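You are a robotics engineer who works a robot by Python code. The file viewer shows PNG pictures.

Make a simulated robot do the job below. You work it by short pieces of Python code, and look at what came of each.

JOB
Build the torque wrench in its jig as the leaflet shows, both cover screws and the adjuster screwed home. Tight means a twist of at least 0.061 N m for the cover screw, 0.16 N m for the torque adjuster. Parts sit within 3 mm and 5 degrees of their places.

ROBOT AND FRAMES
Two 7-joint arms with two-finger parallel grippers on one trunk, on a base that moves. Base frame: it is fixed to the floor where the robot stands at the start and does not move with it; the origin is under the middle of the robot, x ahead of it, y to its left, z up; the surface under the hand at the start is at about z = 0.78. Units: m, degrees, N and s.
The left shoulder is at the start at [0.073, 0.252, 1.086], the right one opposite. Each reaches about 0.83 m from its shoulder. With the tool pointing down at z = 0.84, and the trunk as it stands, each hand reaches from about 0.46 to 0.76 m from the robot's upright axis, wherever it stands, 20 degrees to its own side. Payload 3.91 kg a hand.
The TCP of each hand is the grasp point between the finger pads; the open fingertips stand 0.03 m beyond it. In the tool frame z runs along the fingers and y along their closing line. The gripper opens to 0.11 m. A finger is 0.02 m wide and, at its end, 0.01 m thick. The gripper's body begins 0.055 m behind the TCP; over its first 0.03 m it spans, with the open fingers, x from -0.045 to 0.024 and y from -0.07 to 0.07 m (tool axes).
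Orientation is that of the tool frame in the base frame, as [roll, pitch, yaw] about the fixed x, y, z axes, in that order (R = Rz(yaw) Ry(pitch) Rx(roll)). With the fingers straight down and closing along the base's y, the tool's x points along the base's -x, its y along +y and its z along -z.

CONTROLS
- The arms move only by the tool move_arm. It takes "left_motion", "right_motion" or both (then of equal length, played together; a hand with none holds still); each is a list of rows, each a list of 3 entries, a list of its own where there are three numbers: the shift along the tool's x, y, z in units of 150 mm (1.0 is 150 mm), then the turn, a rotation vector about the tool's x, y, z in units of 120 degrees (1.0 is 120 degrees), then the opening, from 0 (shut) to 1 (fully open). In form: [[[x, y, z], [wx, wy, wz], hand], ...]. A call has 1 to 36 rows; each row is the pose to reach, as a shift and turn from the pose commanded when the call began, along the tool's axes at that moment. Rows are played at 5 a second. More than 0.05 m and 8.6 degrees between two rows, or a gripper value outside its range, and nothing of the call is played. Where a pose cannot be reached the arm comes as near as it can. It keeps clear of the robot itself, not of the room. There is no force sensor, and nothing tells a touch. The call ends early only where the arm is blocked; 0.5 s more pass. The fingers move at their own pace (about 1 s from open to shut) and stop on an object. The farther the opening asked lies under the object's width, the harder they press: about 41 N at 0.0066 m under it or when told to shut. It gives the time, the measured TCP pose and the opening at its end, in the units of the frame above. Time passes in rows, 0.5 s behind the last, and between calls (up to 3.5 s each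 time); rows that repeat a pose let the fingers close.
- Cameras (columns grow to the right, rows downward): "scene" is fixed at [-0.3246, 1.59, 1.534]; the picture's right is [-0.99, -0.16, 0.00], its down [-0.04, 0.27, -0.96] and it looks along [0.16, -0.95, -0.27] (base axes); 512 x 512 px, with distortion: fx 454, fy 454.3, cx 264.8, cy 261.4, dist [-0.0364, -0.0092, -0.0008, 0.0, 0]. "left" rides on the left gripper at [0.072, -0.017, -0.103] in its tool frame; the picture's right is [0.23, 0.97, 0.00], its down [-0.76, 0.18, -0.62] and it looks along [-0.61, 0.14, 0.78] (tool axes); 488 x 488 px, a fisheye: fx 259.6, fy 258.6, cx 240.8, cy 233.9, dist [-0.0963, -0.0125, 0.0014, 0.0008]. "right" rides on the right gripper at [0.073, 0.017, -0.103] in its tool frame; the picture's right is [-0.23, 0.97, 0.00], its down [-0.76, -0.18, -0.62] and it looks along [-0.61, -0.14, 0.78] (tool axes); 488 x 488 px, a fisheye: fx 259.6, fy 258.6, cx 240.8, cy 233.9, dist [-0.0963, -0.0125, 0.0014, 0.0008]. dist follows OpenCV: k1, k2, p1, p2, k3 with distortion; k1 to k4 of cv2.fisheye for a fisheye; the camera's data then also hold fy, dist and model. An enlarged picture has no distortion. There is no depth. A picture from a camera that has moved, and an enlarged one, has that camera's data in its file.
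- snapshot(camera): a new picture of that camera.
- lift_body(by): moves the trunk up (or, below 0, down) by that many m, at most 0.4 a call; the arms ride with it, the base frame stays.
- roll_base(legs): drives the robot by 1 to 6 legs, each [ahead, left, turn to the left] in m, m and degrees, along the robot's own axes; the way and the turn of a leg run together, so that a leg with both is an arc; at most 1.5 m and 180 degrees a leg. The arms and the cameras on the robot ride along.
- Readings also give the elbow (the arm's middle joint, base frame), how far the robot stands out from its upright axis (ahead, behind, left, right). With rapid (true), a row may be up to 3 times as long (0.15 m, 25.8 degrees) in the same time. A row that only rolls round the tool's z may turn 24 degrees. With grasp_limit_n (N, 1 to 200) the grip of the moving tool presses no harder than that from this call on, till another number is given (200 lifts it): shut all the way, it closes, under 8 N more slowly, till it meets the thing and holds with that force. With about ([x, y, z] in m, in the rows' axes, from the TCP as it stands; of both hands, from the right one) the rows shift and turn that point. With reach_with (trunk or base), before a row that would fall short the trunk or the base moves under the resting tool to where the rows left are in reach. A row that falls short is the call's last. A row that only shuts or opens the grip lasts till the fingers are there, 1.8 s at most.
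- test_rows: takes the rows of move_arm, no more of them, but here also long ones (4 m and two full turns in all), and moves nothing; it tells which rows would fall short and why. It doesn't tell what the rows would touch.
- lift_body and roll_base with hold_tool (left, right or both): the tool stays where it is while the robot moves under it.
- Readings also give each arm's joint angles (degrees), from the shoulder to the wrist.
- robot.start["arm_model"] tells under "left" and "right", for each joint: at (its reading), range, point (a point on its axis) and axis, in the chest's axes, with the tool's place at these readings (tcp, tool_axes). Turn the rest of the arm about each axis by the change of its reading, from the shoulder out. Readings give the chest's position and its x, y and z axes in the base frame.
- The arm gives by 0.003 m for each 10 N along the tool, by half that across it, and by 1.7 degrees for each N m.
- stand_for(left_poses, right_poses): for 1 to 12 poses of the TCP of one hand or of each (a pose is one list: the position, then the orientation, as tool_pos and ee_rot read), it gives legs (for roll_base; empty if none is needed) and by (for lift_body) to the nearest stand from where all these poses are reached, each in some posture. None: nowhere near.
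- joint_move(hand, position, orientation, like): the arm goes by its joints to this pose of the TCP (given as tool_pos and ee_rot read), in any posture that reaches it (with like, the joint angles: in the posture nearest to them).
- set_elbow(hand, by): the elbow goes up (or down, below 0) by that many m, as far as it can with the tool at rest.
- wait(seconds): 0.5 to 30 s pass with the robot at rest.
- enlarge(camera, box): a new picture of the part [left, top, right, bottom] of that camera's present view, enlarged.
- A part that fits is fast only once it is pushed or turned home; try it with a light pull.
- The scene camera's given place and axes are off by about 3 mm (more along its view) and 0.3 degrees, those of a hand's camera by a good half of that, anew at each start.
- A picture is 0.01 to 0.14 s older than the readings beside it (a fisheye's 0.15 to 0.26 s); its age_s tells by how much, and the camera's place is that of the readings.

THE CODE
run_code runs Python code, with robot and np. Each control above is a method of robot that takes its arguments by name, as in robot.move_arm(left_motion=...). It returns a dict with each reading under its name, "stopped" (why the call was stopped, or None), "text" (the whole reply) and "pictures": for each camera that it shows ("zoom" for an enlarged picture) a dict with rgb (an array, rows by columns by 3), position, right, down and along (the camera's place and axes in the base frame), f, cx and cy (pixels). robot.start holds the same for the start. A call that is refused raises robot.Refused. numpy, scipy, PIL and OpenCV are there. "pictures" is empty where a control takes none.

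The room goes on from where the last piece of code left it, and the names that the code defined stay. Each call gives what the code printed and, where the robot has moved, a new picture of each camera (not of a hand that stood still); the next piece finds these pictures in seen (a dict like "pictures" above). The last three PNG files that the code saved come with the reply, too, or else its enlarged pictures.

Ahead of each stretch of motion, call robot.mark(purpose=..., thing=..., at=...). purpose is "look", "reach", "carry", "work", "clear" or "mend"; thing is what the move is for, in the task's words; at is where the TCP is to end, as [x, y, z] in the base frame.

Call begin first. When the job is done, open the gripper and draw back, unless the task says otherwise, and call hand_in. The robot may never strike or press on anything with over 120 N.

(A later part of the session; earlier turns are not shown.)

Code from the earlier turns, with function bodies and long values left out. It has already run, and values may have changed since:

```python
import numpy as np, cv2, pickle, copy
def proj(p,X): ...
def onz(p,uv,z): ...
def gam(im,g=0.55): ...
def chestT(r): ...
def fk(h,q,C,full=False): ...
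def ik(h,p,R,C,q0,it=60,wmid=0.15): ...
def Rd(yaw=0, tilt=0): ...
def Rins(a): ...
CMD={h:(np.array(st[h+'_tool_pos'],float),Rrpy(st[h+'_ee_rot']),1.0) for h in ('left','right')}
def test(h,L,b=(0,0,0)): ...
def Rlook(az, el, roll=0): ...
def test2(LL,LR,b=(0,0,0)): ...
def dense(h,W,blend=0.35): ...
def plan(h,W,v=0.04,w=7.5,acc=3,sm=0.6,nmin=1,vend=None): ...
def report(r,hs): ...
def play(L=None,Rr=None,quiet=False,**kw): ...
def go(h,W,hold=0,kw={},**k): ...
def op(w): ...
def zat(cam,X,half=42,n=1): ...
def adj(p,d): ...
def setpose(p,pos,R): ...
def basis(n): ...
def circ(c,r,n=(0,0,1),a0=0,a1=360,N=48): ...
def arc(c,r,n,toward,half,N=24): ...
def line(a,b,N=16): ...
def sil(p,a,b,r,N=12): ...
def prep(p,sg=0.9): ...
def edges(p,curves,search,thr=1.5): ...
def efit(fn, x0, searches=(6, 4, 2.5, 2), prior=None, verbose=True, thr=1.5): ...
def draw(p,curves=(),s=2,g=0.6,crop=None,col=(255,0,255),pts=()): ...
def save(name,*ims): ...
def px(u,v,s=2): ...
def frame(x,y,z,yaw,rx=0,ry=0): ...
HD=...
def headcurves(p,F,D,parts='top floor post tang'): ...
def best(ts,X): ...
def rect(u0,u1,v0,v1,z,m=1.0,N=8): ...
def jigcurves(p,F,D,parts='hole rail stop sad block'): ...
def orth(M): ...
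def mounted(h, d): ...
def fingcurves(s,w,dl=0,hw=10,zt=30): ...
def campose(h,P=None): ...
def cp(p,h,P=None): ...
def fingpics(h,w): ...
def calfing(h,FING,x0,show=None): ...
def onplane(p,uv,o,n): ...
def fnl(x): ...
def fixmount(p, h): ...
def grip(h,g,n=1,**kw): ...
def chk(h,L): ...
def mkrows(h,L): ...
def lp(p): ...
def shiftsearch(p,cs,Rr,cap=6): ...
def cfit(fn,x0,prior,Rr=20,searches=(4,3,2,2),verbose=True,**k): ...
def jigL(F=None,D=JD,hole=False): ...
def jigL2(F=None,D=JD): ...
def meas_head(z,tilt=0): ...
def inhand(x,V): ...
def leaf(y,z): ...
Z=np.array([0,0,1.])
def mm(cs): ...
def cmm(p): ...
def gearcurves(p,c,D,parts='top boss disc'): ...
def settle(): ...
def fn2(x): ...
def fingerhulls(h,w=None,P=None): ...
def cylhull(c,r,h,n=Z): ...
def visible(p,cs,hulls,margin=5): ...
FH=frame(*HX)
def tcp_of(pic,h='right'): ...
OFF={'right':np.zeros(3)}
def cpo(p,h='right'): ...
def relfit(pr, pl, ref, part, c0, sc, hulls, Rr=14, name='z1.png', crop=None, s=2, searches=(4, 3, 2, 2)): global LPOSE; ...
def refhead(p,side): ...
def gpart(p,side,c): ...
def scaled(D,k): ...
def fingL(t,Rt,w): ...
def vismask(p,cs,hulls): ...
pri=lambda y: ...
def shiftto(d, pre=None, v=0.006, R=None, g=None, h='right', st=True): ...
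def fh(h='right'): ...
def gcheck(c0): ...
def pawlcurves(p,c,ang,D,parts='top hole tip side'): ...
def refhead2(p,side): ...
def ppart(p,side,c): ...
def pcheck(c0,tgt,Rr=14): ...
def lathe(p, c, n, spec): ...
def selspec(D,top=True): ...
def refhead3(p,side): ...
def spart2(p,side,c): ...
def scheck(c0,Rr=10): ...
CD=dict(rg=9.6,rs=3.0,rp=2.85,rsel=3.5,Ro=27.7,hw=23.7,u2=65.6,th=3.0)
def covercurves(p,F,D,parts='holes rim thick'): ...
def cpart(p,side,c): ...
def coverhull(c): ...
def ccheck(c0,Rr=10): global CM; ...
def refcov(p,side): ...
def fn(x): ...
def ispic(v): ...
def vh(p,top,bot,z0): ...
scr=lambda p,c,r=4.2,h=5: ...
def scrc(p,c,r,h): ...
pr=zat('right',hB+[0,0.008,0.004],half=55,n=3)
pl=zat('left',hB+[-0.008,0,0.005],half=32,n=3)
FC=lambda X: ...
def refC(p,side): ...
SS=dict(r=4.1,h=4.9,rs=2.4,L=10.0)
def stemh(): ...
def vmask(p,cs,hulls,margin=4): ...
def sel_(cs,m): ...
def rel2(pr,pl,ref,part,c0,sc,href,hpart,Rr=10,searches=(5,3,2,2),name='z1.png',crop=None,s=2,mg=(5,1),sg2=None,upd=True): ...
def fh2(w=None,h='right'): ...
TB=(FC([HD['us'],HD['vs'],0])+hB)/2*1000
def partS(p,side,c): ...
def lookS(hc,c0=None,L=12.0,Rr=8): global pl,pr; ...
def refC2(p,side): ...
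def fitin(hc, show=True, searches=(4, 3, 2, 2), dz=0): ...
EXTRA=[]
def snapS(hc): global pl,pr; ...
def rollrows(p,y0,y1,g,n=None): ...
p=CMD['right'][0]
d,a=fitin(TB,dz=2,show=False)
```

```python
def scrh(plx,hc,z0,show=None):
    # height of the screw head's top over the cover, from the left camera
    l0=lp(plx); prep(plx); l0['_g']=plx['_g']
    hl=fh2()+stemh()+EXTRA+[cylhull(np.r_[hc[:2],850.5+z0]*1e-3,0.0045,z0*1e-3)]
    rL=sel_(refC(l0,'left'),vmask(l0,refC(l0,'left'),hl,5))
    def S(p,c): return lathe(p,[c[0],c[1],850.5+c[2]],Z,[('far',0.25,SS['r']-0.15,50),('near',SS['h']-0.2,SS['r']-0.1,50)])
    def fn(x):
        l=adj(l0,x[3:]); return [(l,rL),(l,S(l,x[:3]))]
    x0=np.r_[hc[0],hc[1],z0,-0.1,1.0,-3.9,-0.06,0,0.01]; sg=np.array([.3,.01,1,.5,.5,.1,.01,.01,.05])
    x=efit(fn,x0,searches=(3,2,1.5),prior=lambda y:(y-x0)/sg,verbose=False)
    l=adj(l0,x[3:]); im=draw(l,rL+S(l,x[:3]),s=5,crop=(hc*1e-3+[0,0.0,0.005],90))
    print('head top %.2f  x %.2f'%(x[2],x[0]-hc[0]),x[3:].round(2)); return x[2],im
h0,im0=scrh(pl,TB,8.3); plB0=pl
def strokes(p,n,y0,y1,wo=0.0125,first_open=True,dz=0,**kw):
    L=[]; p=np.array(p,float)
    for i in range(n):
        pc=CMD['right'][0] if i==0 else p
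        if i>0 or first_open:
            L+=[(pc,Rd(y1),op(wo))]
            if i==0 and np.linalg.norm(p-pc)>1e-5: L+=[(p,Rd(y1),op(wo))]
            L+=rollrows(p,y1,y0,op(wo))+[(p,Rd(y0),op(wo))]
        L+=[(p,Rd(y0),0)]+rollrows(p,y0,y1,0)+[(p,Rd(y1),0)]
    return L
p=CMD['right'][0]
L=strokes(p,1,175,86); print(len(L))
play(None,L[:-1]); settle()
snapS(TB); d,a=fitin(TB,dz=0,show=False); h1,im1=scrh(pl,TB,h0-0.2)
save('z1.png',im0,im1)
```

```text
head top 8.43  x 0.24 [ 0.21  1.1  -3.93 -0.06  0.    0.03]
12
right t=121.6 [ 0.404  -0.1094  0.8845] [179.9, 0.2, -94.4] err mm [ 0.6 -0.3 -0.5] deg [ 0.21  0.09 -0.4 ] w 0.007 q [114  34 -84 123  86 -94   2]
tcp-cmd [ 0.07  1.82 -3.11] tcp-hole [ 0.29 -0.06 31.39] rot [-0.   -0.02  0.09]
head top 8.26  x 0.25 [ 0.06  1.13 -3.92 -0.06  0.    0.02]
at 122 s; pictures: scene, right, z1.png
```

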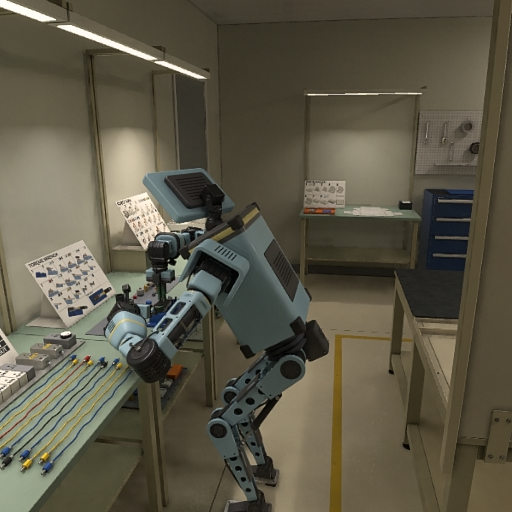

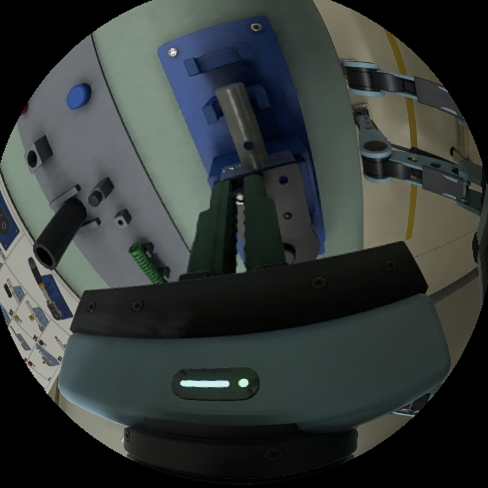

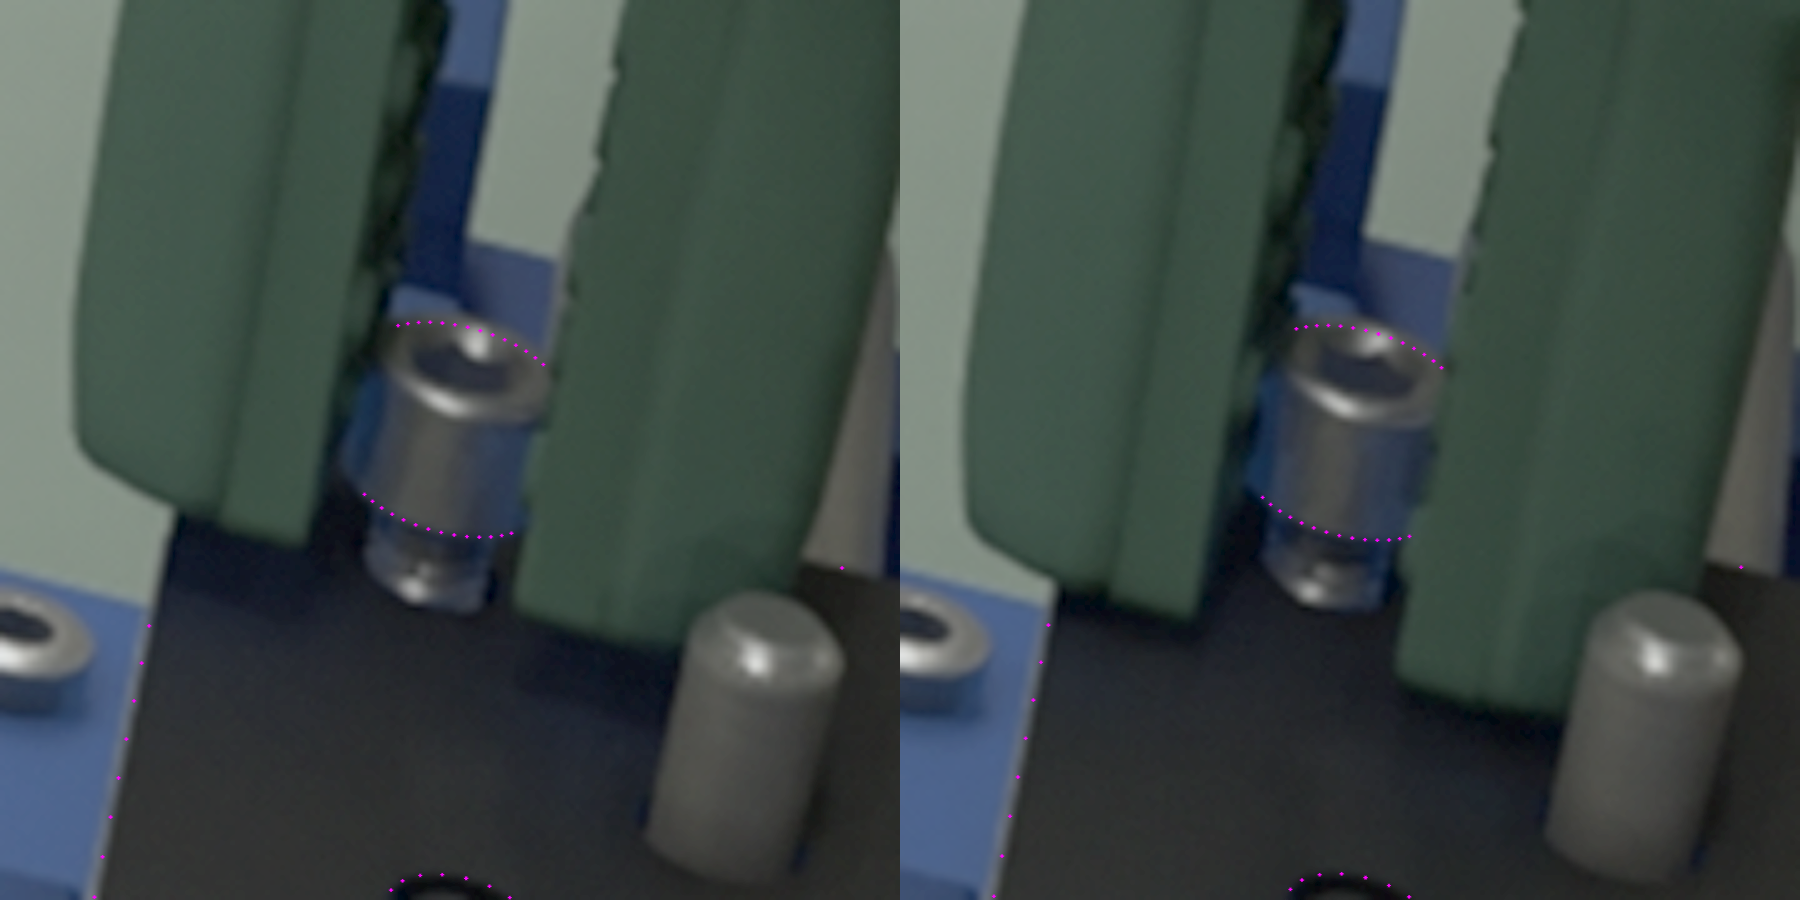

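```python
HS=[h0,h1]
for k in range(2):
    L=strokes(p,3,175,86); play(None,L[:-1])
    snapS(TB); d,a=fitin(TB,dz=-0.5,show=False); h,im=scrh(pl,TB,HS[-1]-0.6); HS.append(h)
    if not 0.35<HS[-2]-HS[-1]<0.9: break
print(np.round(HS,2)); save('z1.png',draw(a,s=3,crop=(TB*1e-3+[0,0.0,0.005],150)),im)
```

```text
right t=132.1 [ 0.4038 -0.1096  0.884 ] [179.9, 0.2, -93.8] err mm [ 0.4 -0.5 -1. ] deg [0.21 0.09 0.2 ] w 0.0072 q [114  34 -84 123  86 -94   2]
tcp-cmd [-0.03  1.8  -3.48] tcp-hole [ 0.18 -0.08 31.02] rot [-0.    0.01 -0.13]
head top 7.77  x 0.13 [-0.    1.31 -3.88 -0.06 -0.   -0.03]
right t=142.0 [ 0.4052 -0.1087  0.8855] [-180.0, 0.0, -94.2] err mm [1.8 0.4 0.5] deg [-0.  -0.  -0.2] w 0.0068 q [114  34 -85 123  86 -94   2]
tcp-cmd [ 0.03  1.97 -2.7 ] tcp-hole [ 0.25  0.09 31.8 ] rot [-0.01 -0.   -0.01]
head top 7.21  x 0.00 [-0.07  1.08 -3.88 -0.06 -0.   -0.03]
[8.43 8.26 7.77 7.21]
at 142 s; pictures: scene, z1.png
```

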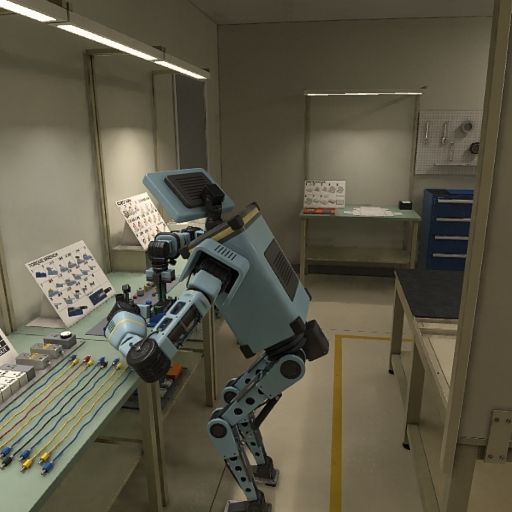

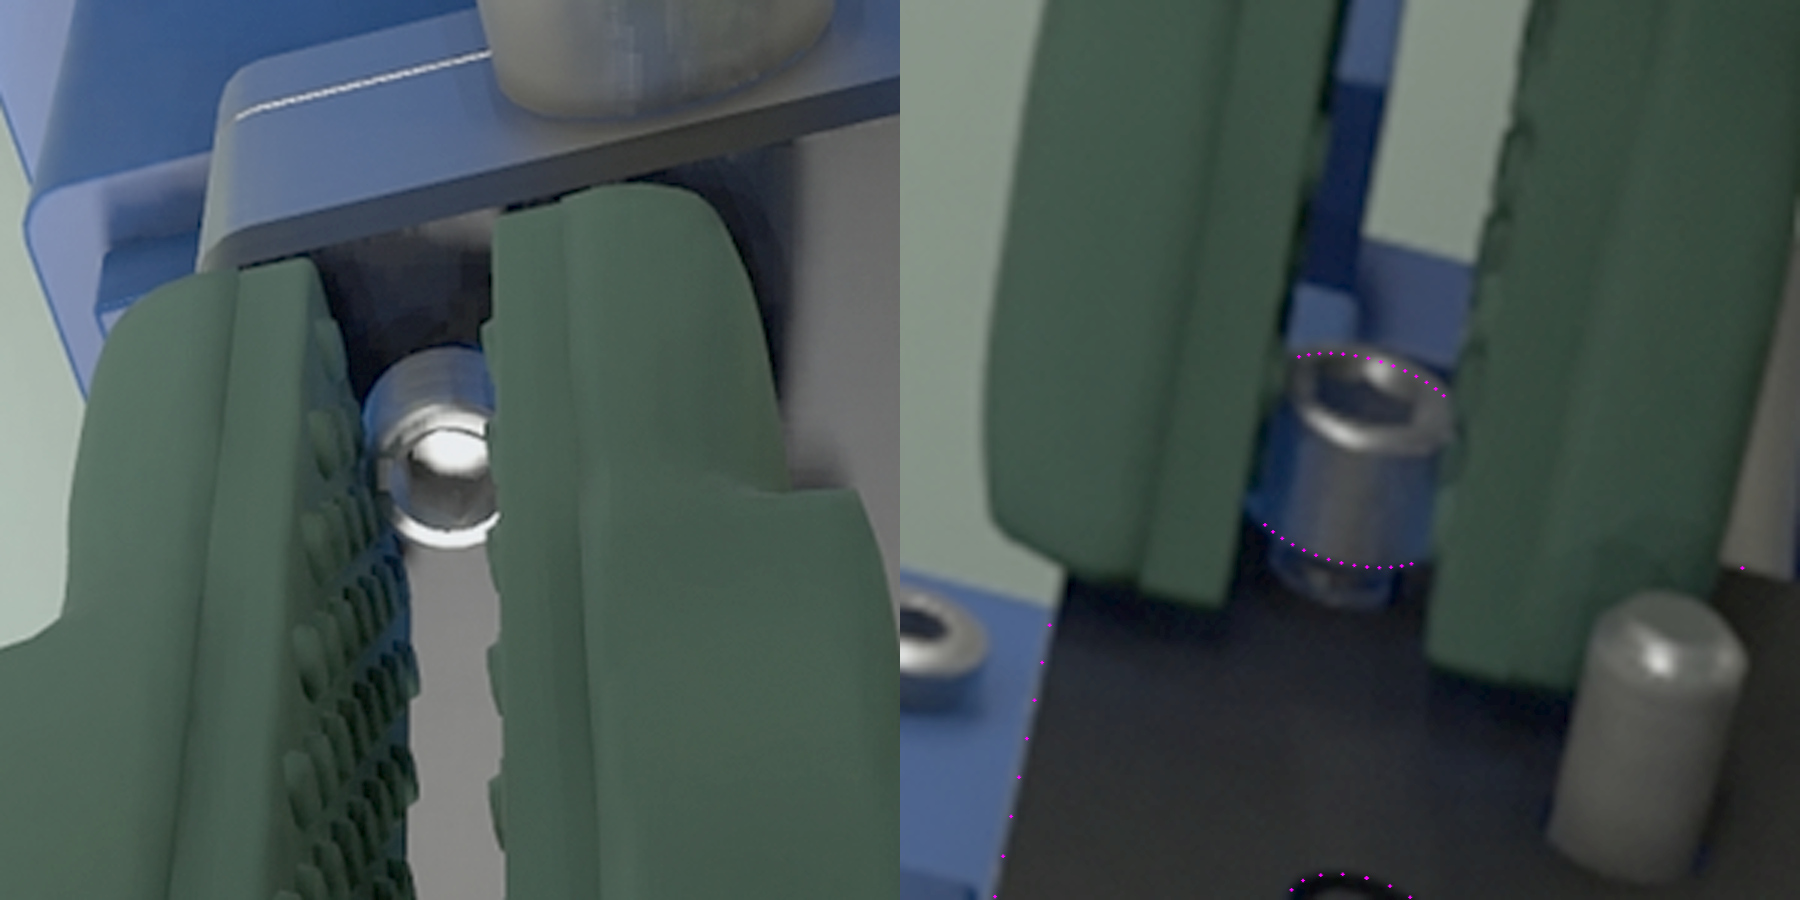

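```python
for k in range(3):
    L=strokes(p,3,175,86); play(None,L[:-1])
    snapS(TB); d,a=fitin(TB,dz=-0.5,show=False); h,im=scrh(pl,TB,HS[-1]-0.55); HS.append(h)
    if not 0.35<HS[-2]-HS[-1]<0.9: break
print(np.round(HS,2)); save('z1.png',draw(a,s=3,crop=(TB*1e-3+[0,0.0,0.005],150)),im)
```

```text
right t=152.0 [ 0.4053 -0.1083  0.8858] [-179.8, 0.2, -93.8] err mm [1.9 0.8 0.8] deg [ 0.19 -0.21  0.2 ] w 0.0074 q [114  34 -85 123  86 -94   2]
tcp-cmd [ 0.16  2.23 -1.87] tcp-hole [ 0.38  0.35 32.63] rot [-0.02  0.   -0.07]
head top 6.69  x 0.00 [ 0.35  1.42 -3.88 -0.06  0.   -0.02]
right t=161.7 [ 0.403  -0.1083  0.8851] [-179.9, -0.1, -94.2] err mm [-0.4  0.8  0.1] deg [-0.11 -0.09 -0.2 ] w 0.0068 q [114  34 -85 123  86 -94   3]
tcp-cmd [ 0.29  1.91 -2.43] tcp-hole [ 0.51  0.03 32.07] rot [-0.01 -0.01 -0.01]
head top 5.92  x -0.06 [ 0.23  1.22 -3.89 -0.06 -0.   -0.02]
right t=171.4 [ 0.4029 -0.1087  0.8847] [-179.8, -0.1, -94.1] err mm [-0.5  0.4 -0.3] deg [-0.11 -0.19 -0.1 ] w 0.0072 q [114  34 -85 123  86 -94   2]
tcp-cmd [-0.02  1.79 -2.66] tcp-hole [ 0.2  -0.09 31.84] rot [-0.   -0.01  0.01]
head top 5.40  x -0.04 [ 0.25  1.26 -3.89 -0.06 -0.   -0.02]
[8.43 8.26 7.77 7.21 6.69 5.92 5.4 ]
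at 171 s; pictures: scene, z1.png
```

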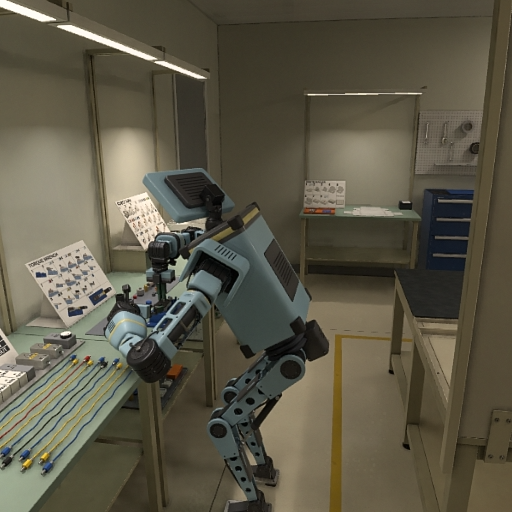

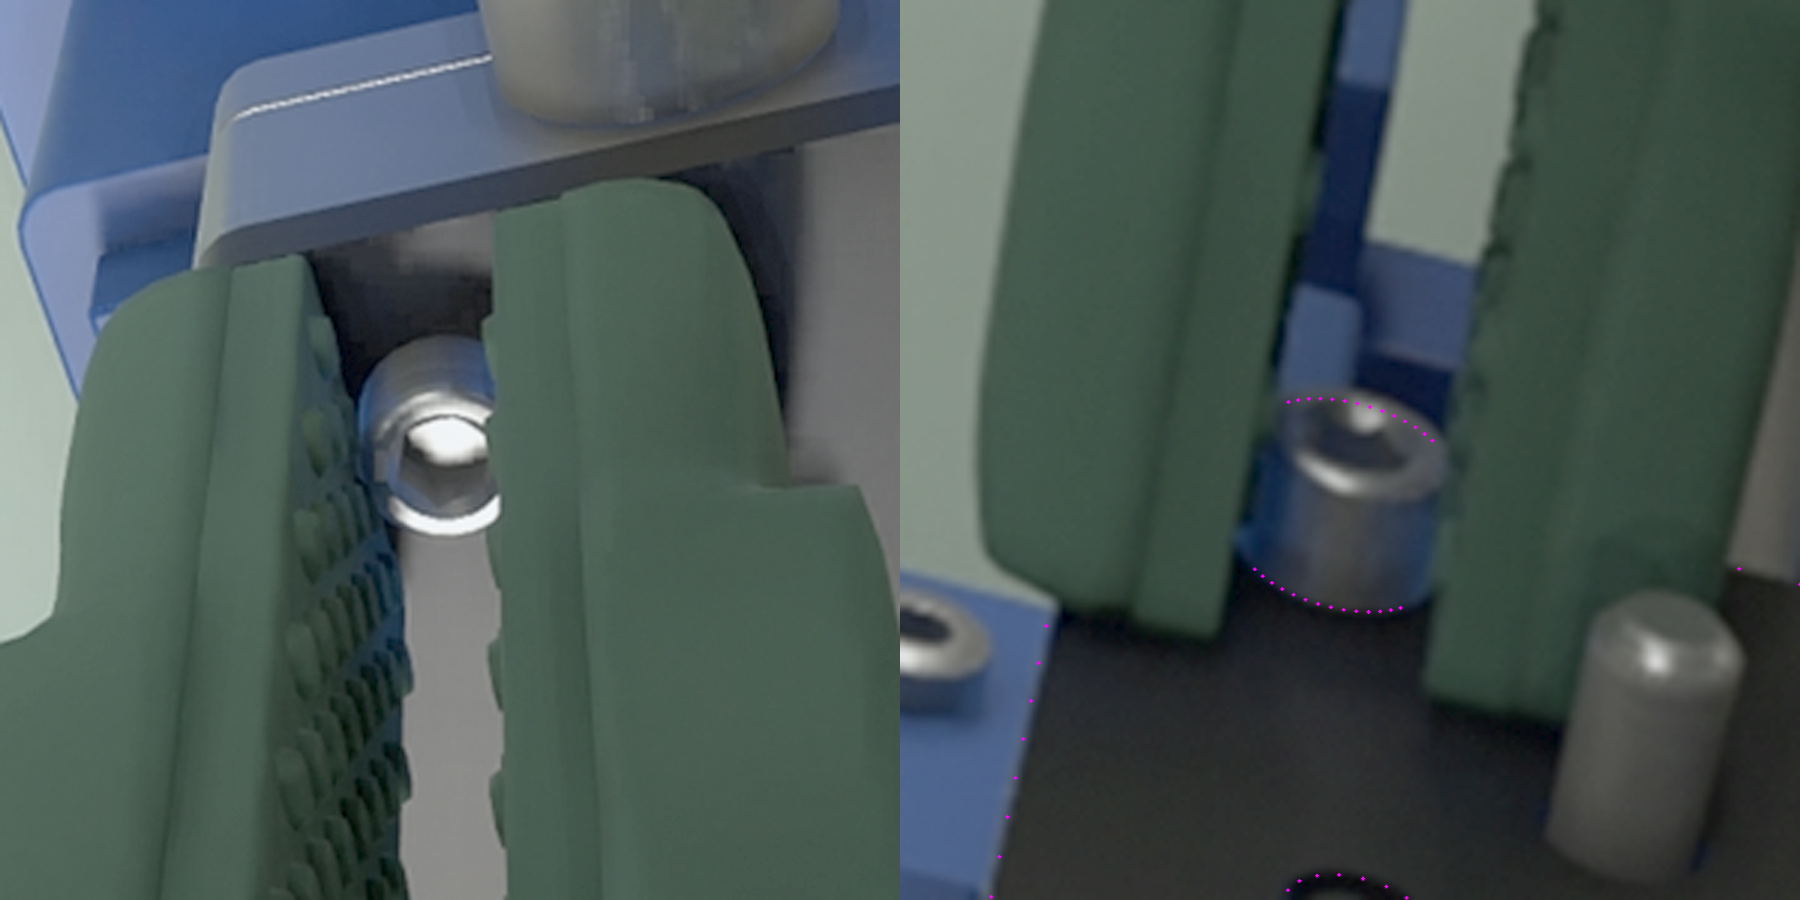

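```python
L=strokes(p,3,175,86); play(None,L[:-1]); settle()
snapS(TB); d,a=fitin(TB,dz=-0.3,show=False); h,im=scrh(pl,TB,HS[-1]-0.5); HS.append(h)
def hexview(hc,top,camadj=None):
    q=cpo(zat('right',np.r_[hc[:2],850.5+top]*1e-3,half=16,n=3))
    if camadj is not None: q['position']=q['position']+camadj
    g=np.arange(-300,300)/50.; X=np.stack(np.broadcast_arrays(hc[0]-g[:,None],hc[1]-g[None,:],850.5+top),-1)*1e-3
    uv=proj(q,X).astype(np.float32); return gam(cv2.remap(q['rgb'],uv[...,0],uv[...,1],cv2.INTER_CUBIC),0.7)
HV=[hexview(TB,h)]
save('z1.png',HV[0],im)
```

```text
right t=181.1 [ 0.4039 -0.1084  0.8853] [179.8, 0.1, -94.2] err mm [0.5 0.7 0.3] deg [ 0.11  0.19 -0.2 ] w 0.0069 q [114  34 -85 123  86 -94   2]
tcp-cmd [ 0.02  1.52 -2.77] tcp-hole [ 0.23 -0.36 31.73] rot [ 0.01 -0.   -0.08]
head top 4.82  x -0.15 [ 0.37  1.16 -3.89 -0.06  0.   -0.01]
at 182 s; pictures: scene, z1.png
```

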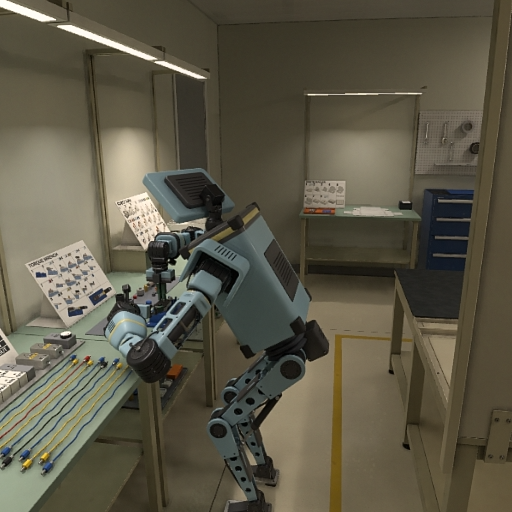

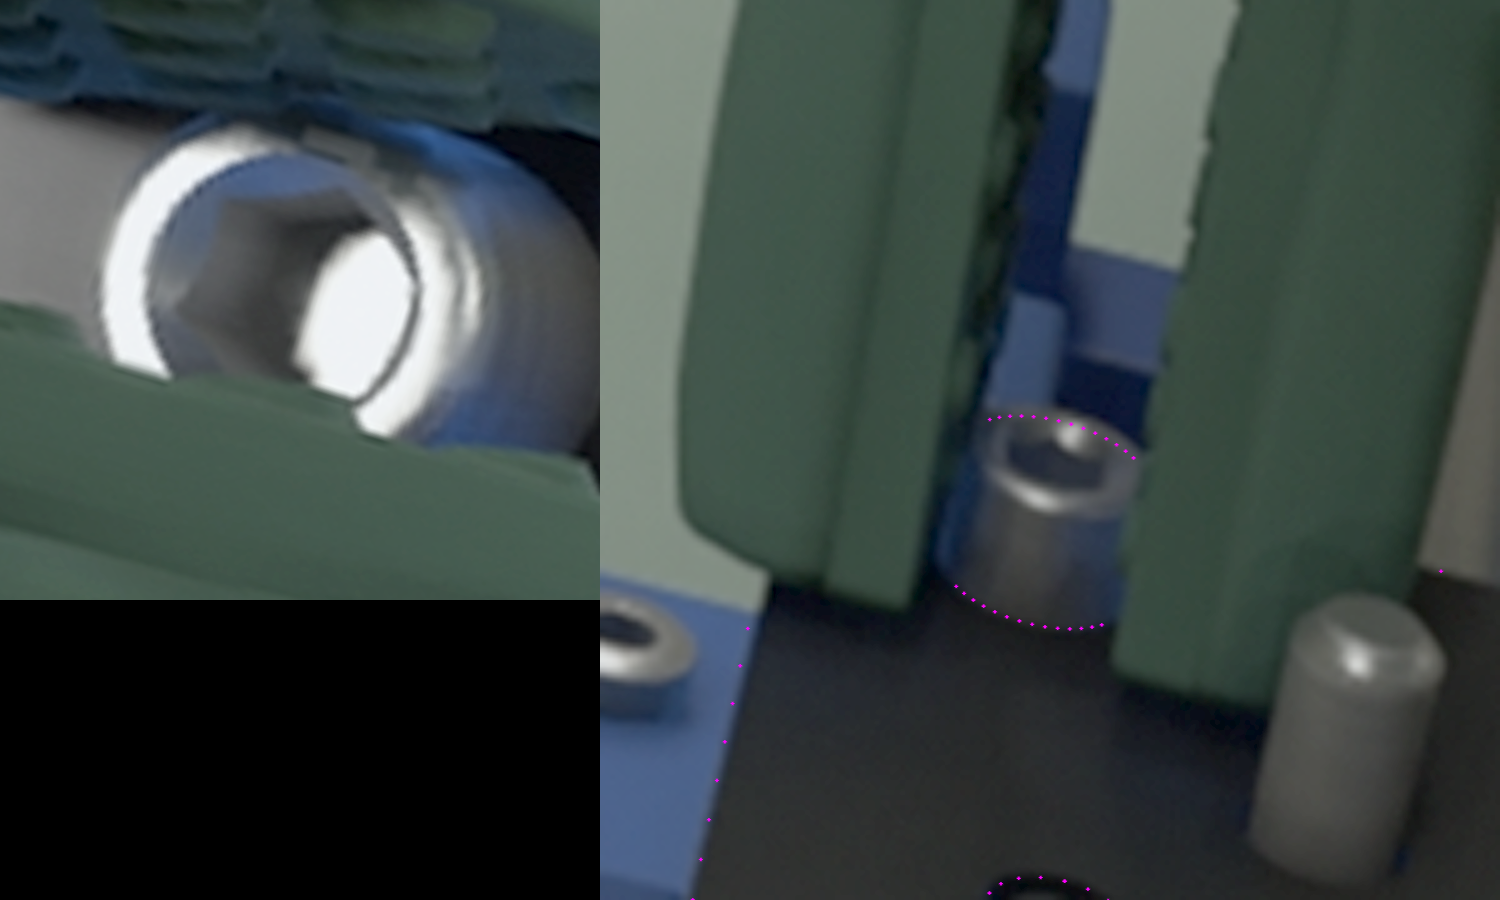

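```python
L=strokes(p,1,175,86); play(None,L[:-1]); settle()
snapS(TB); d,a=fitin(TB,dz=-0.3,show=False); h,im=scrh(pl,TB,HS[-1]-0.1); HS.append(h)
HV.append(hexview(TB,h))
save('z1.png',HV[-2],HV[-1],im)
```

```text
right t=184.7 [ 0.4033 -0.1087  0.8861] [179.9, 0.1, -94.0] err mm [-0.1  0.4  1.1] deg [0.11 0.09 0.  ] w 0.0074 q [114  34 -85 123  86 -94   2]
tcp-cmd [-0.    1.72 -2.7 ] tcp-hole [ 0.21 -0.16 31.8 ] rot [ 0.   -0.   -0.05]
head top 4.87  x -0.17 [ 0.34  1.14 -3.89 -0.06  0.   -0.01]
at 185 s; pictures: scene
```

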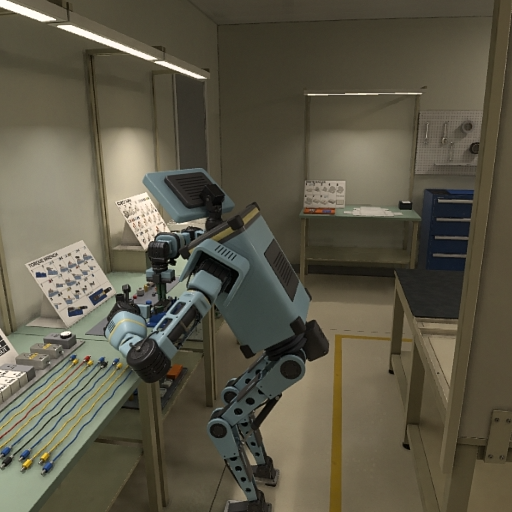

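```python
save('z2.png',HV[-2],HV[-1])
```

```text
at 185 s; pictures: z2.png
```

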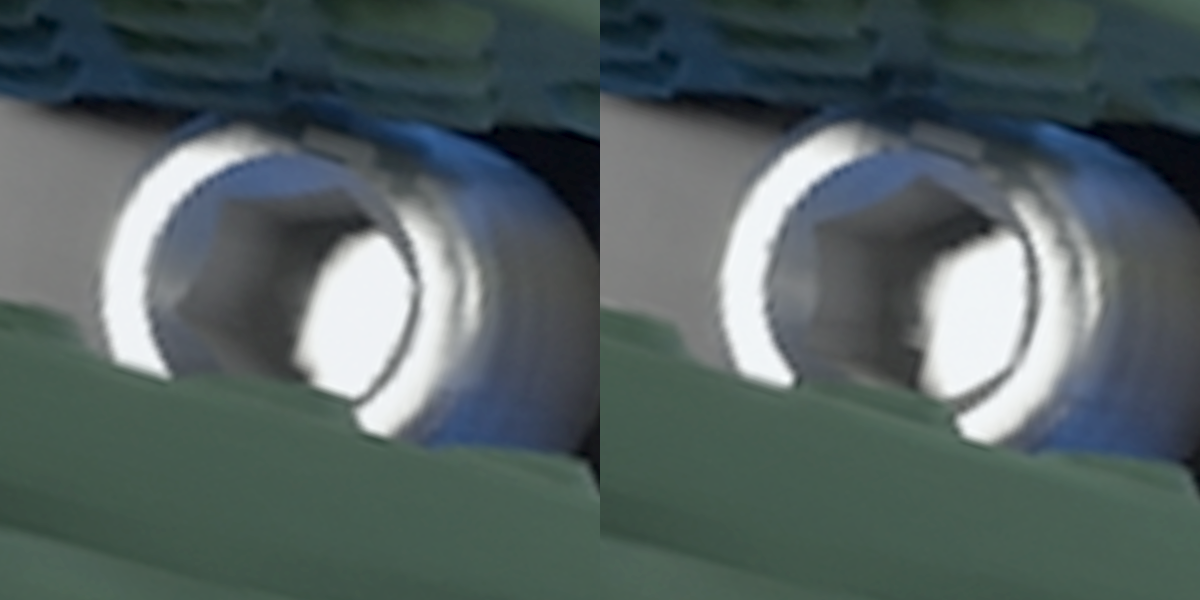

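```python
L=strokes(p,1,131,86); play(None,L[:-1],grasp_limit_n=35); settle()
HV.append(hexview(TB,4.85))
save('z3.png',HV[-2],HV[-1])
```

```text
right t=187.9 [ 0.4028 -0.1081  0.8836] [-180.0, 0.2, -93.9] err mm [-0.6  1.  -1.4] deg [ 0.2  -0.01  0.1 ] w 0.0074 q [114  34 -85 123  86 -94   2]
at 188 s; pictures: scene, z3.png
```

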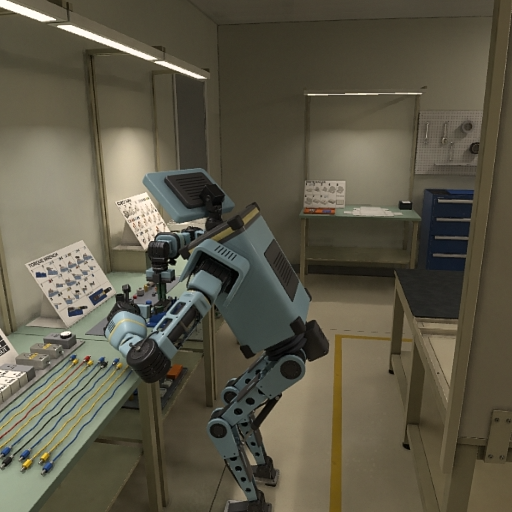

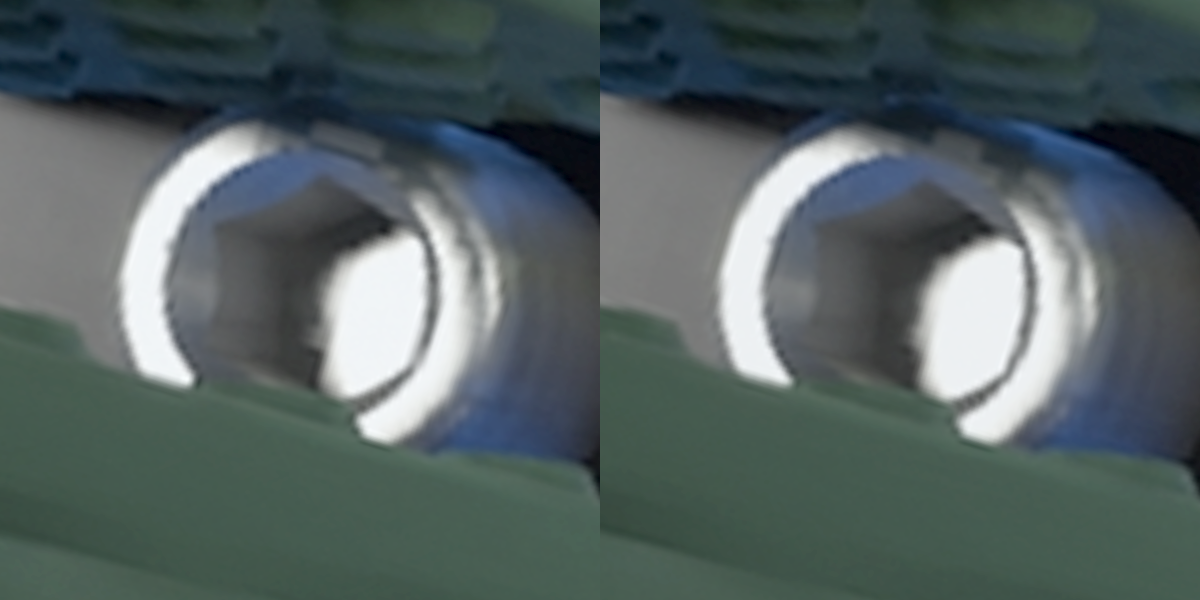

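```python
robot.mark(purpose='clear',thing='cover screw',at=list(p+[0,0,0.025]))
grip('right',op(0.0125))
p0=CMD['right'][0]; Rp=Rd(92); tgt=np.array([0.5400,-0.3300,0.842])
robot.mark(purpose='reach',thing='second cover screw',at=list(tgt))
W=[(p0+[0,0,0.016],Rd(86),op(0.0125),0.015),(p0+[0.012,-0.02,0.032],Rd(86),op(0.014),0.03),(np.array([0.49,-0.25,0.90]),Rd(90),op(0.02),0.045),(tgt+[-0.003,0.003,0.022],Rp,op(0.02),0.04),(tgt,Rp,op(0.02),0.015)]
L=plan('right',W,sm=0.4); chk('right',L); play(None,L); settle()
s1=cp(zat('right',[0.540,-0.330,0.801],half=26,n=3),'right'); sl=lp(zat('left',[0.540,-0.330,0.806],half=22,n=3))
save('z1.png',draw(s1,scrc(s1,[540,-330,801.3],4.1,4.9),s=2),draw(sl,s=2))
```

```text
right t=188.8 [ 0.4028 -0.108   0.8836] [-180.0, 0.2, -93.9] err mm [-0.6  1.1 -1.4] deg [ 0.2  -0.01  0.1 ] w 0.0124 q [114  34 -85 123  86 -94   2]
right t=191.7 [ 0.5401 -0.3306  0.841 ] [-179.8, 0.1, -88.1] err mm [ 0.1 -0.6 -1. ] deg [ 0.11 -0.2  -0.1 ] w 0.0199 q [110  55 -84  95  84 -87 -52]
at 192 s; pictures: scene, right, z1.png
```

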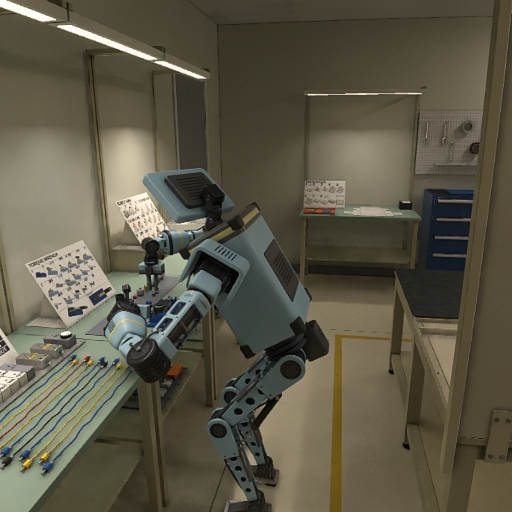

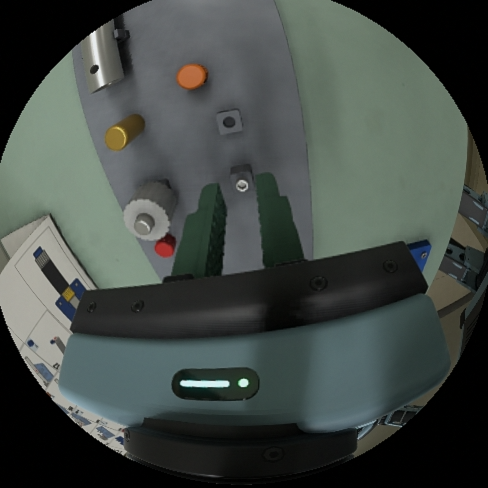

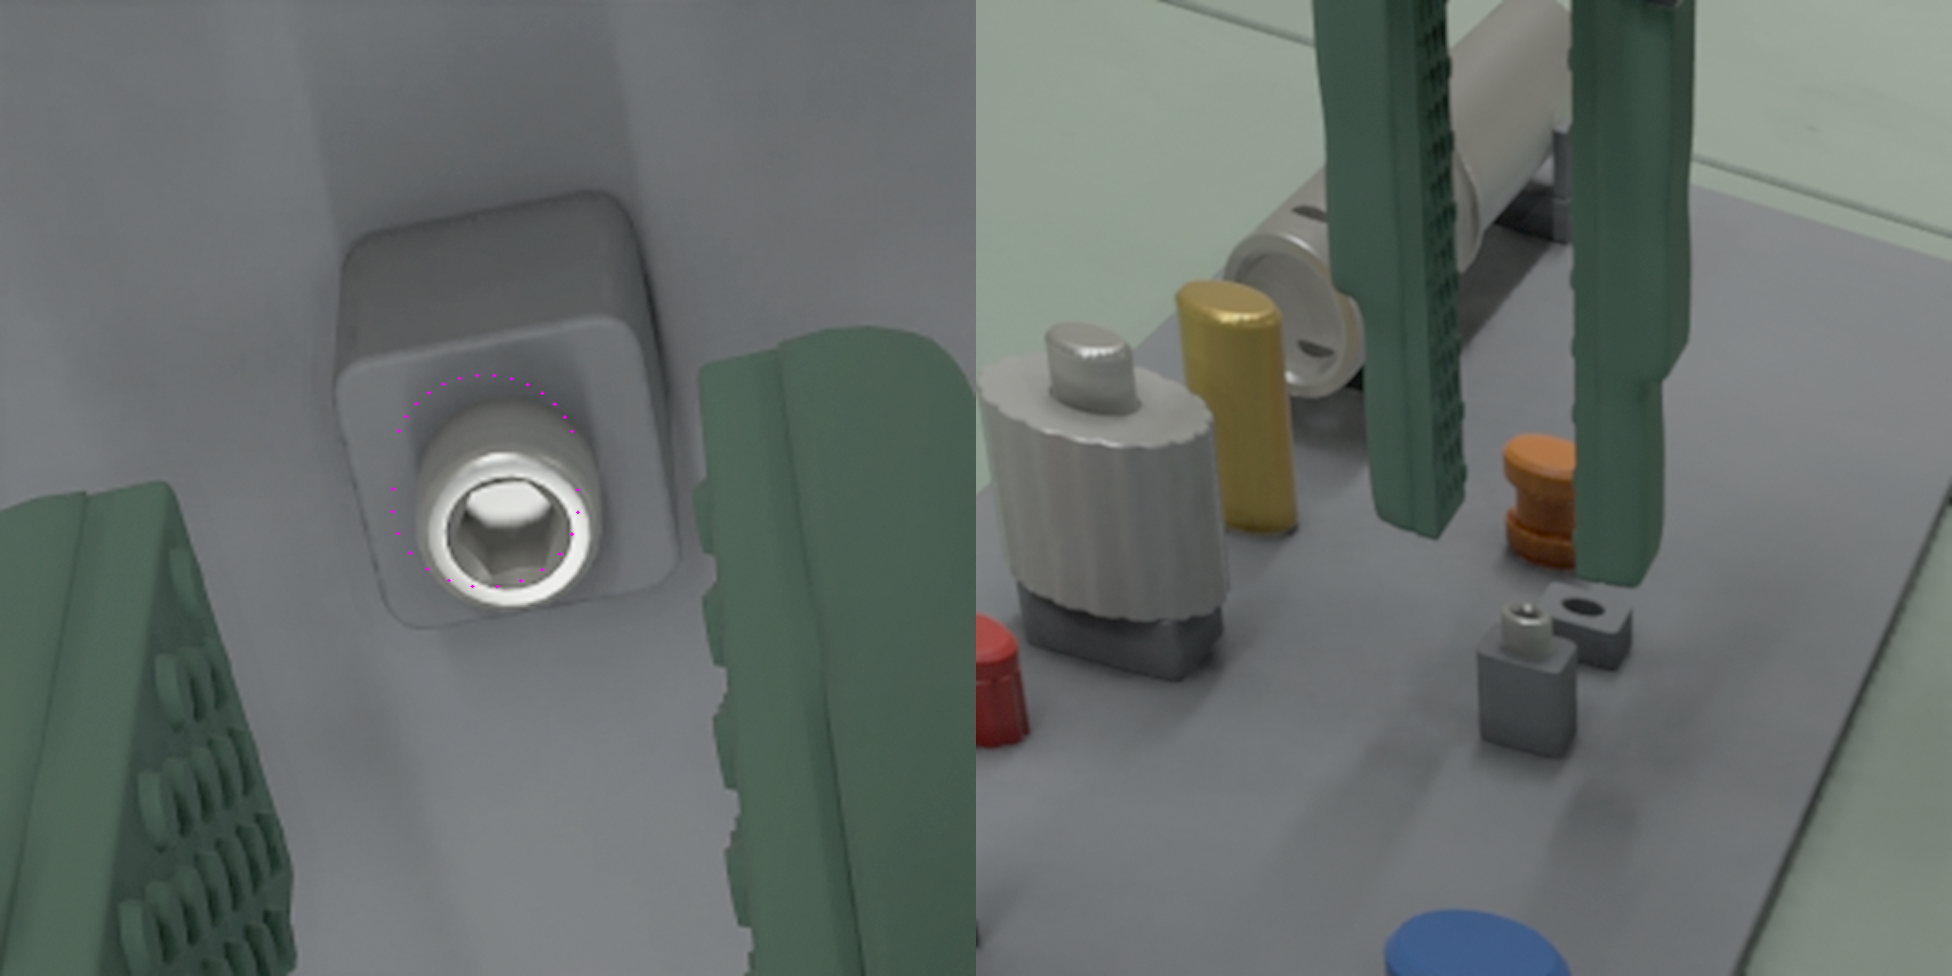

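```python
prep(s1); c0=onz(s1,px(510,533),0.8013)*1000
x=efit(lambda x:[(s1,scrc(s1,[x[0],x[1],801.3],x[2],x[3]))],[c0[0],c0[1],4.1,4.9],searches=(4,3,2,2)); cA=np.r_[x[:2],801.3]
P=CMD['right']
def tipcurves(P,w): return [np.array([P[0]+P[1]@[x,s*(w/2+0.0005),0.03] for x in np.linspace(-0.01,0.01,9)]) for s in(-1,1)]+[np.array([P[0]+P[1]@[-0.01,s*(w/2+y),0.03] for y in np.linspace(0.0005,0.01,5)]) for s in(-1,1)]
sh=dict(sl); uv=proj(sl,cA*1e-3); print(uv*2); sh['cx']=sl['cx']+px(1526-976,614)[0]-uv[0]; sh['cy']=sl['cy']+px(1526-976,614)[1]-uv[1]
save('z1.png',draw(s1,scrc(s1,cA,x[2],x[3]),s=2),draw(sh,tipcurves(P,0.02)+lathe(sh,cA,Z,[('full',0,4.1),('near',4.9,4.1,80)]),s=4,crop=(cA*1e-3+[0,0,0.005],120)))
```

```text
fit [ 539.23 -328.34    3.55    6.39] 
 sd [0.04 0.08 0.05 0.33] medres 0.21
[543.9662 581.4928]
at 192 s; pictures: z1.png
```

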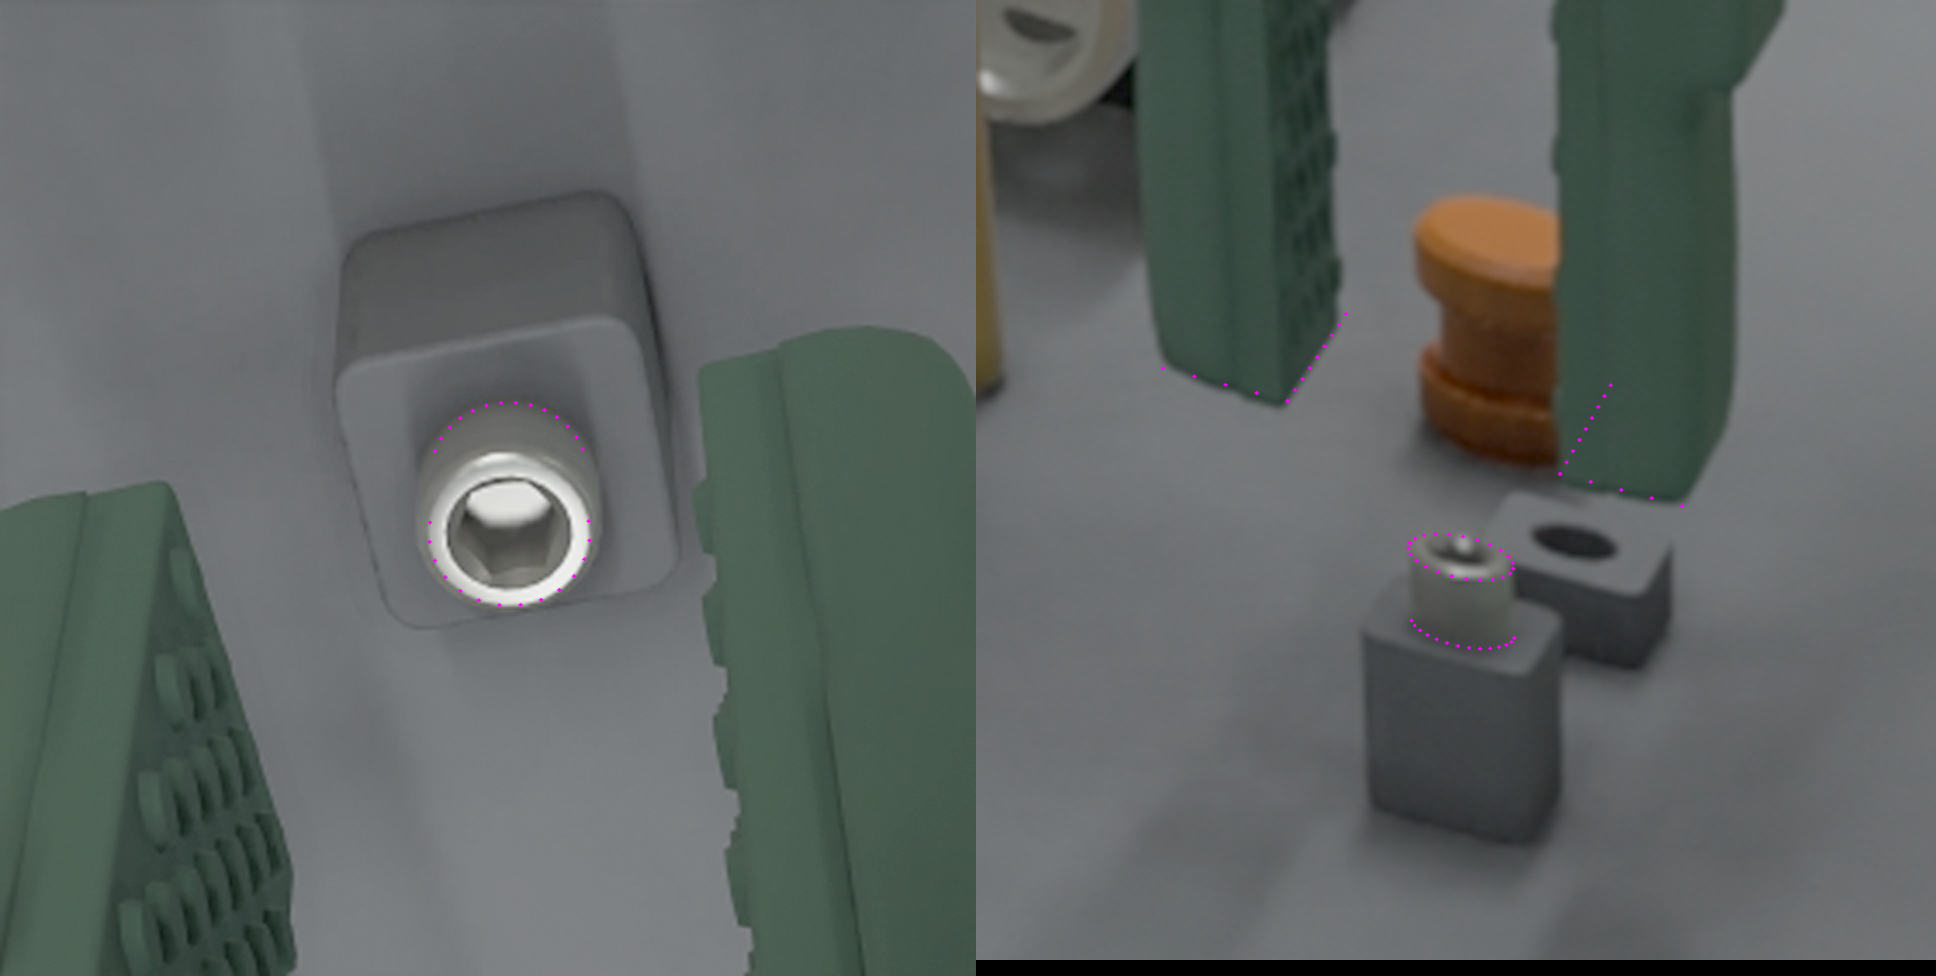

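```python
print(c0)
tgt=np.r_[c0[:2]*1e-3,0.8277]
go('right',[(np.r_[tgt[:2],0.836],Rp,op(0.017),0.010),(tgt,Rp,op(0.015),0.007)],sm=0.3); settle()
s2=cp(zat('right',c0*1e-3,half=24,n=3),'right'); prep(s2)
ring=lambda p,c,r1=2.72,r2=3.55: lathe(p,c,Z,[('full',0,r1),('far',0,r2,80)])
x=cfit(lambda x:[(s2,ring(s2,[x[0],x[1],801.3],x[2],x[3]))],[c0[0],c0[1],2.72,3.55],lambda y:(y[2:]-[2.72,3.55])/0.1,Rr=16)
print('offset',x[:2]-CMD['right'][0][:2]*1000)
save('z1.png',draw(s2,ring(s2,[x[0],x[1],801.3],x[2],x[3]),s=2))
```

```text
[ 539.1404 -328.5842  801.3   ]
right t=193.3 [ 0.5372 -0.3283  0.8283] [-179.8, 0.1, -88.1] err mm [-1.9  0.3  0.6] deg [ 0.11 -0.2  -0.1 ] w 0.0149 q [109  54 -85  95  83 -86 -51]
shifts [array([-5.,  4.])]
fit [ 539.55 -328.23    2.77    3.55] 
 sd [0.02 0.03 0.02 0.03] medres 0.09
offset [0.4123 0.3565]
at 194 s; pictures: scene, right, z1.png
```

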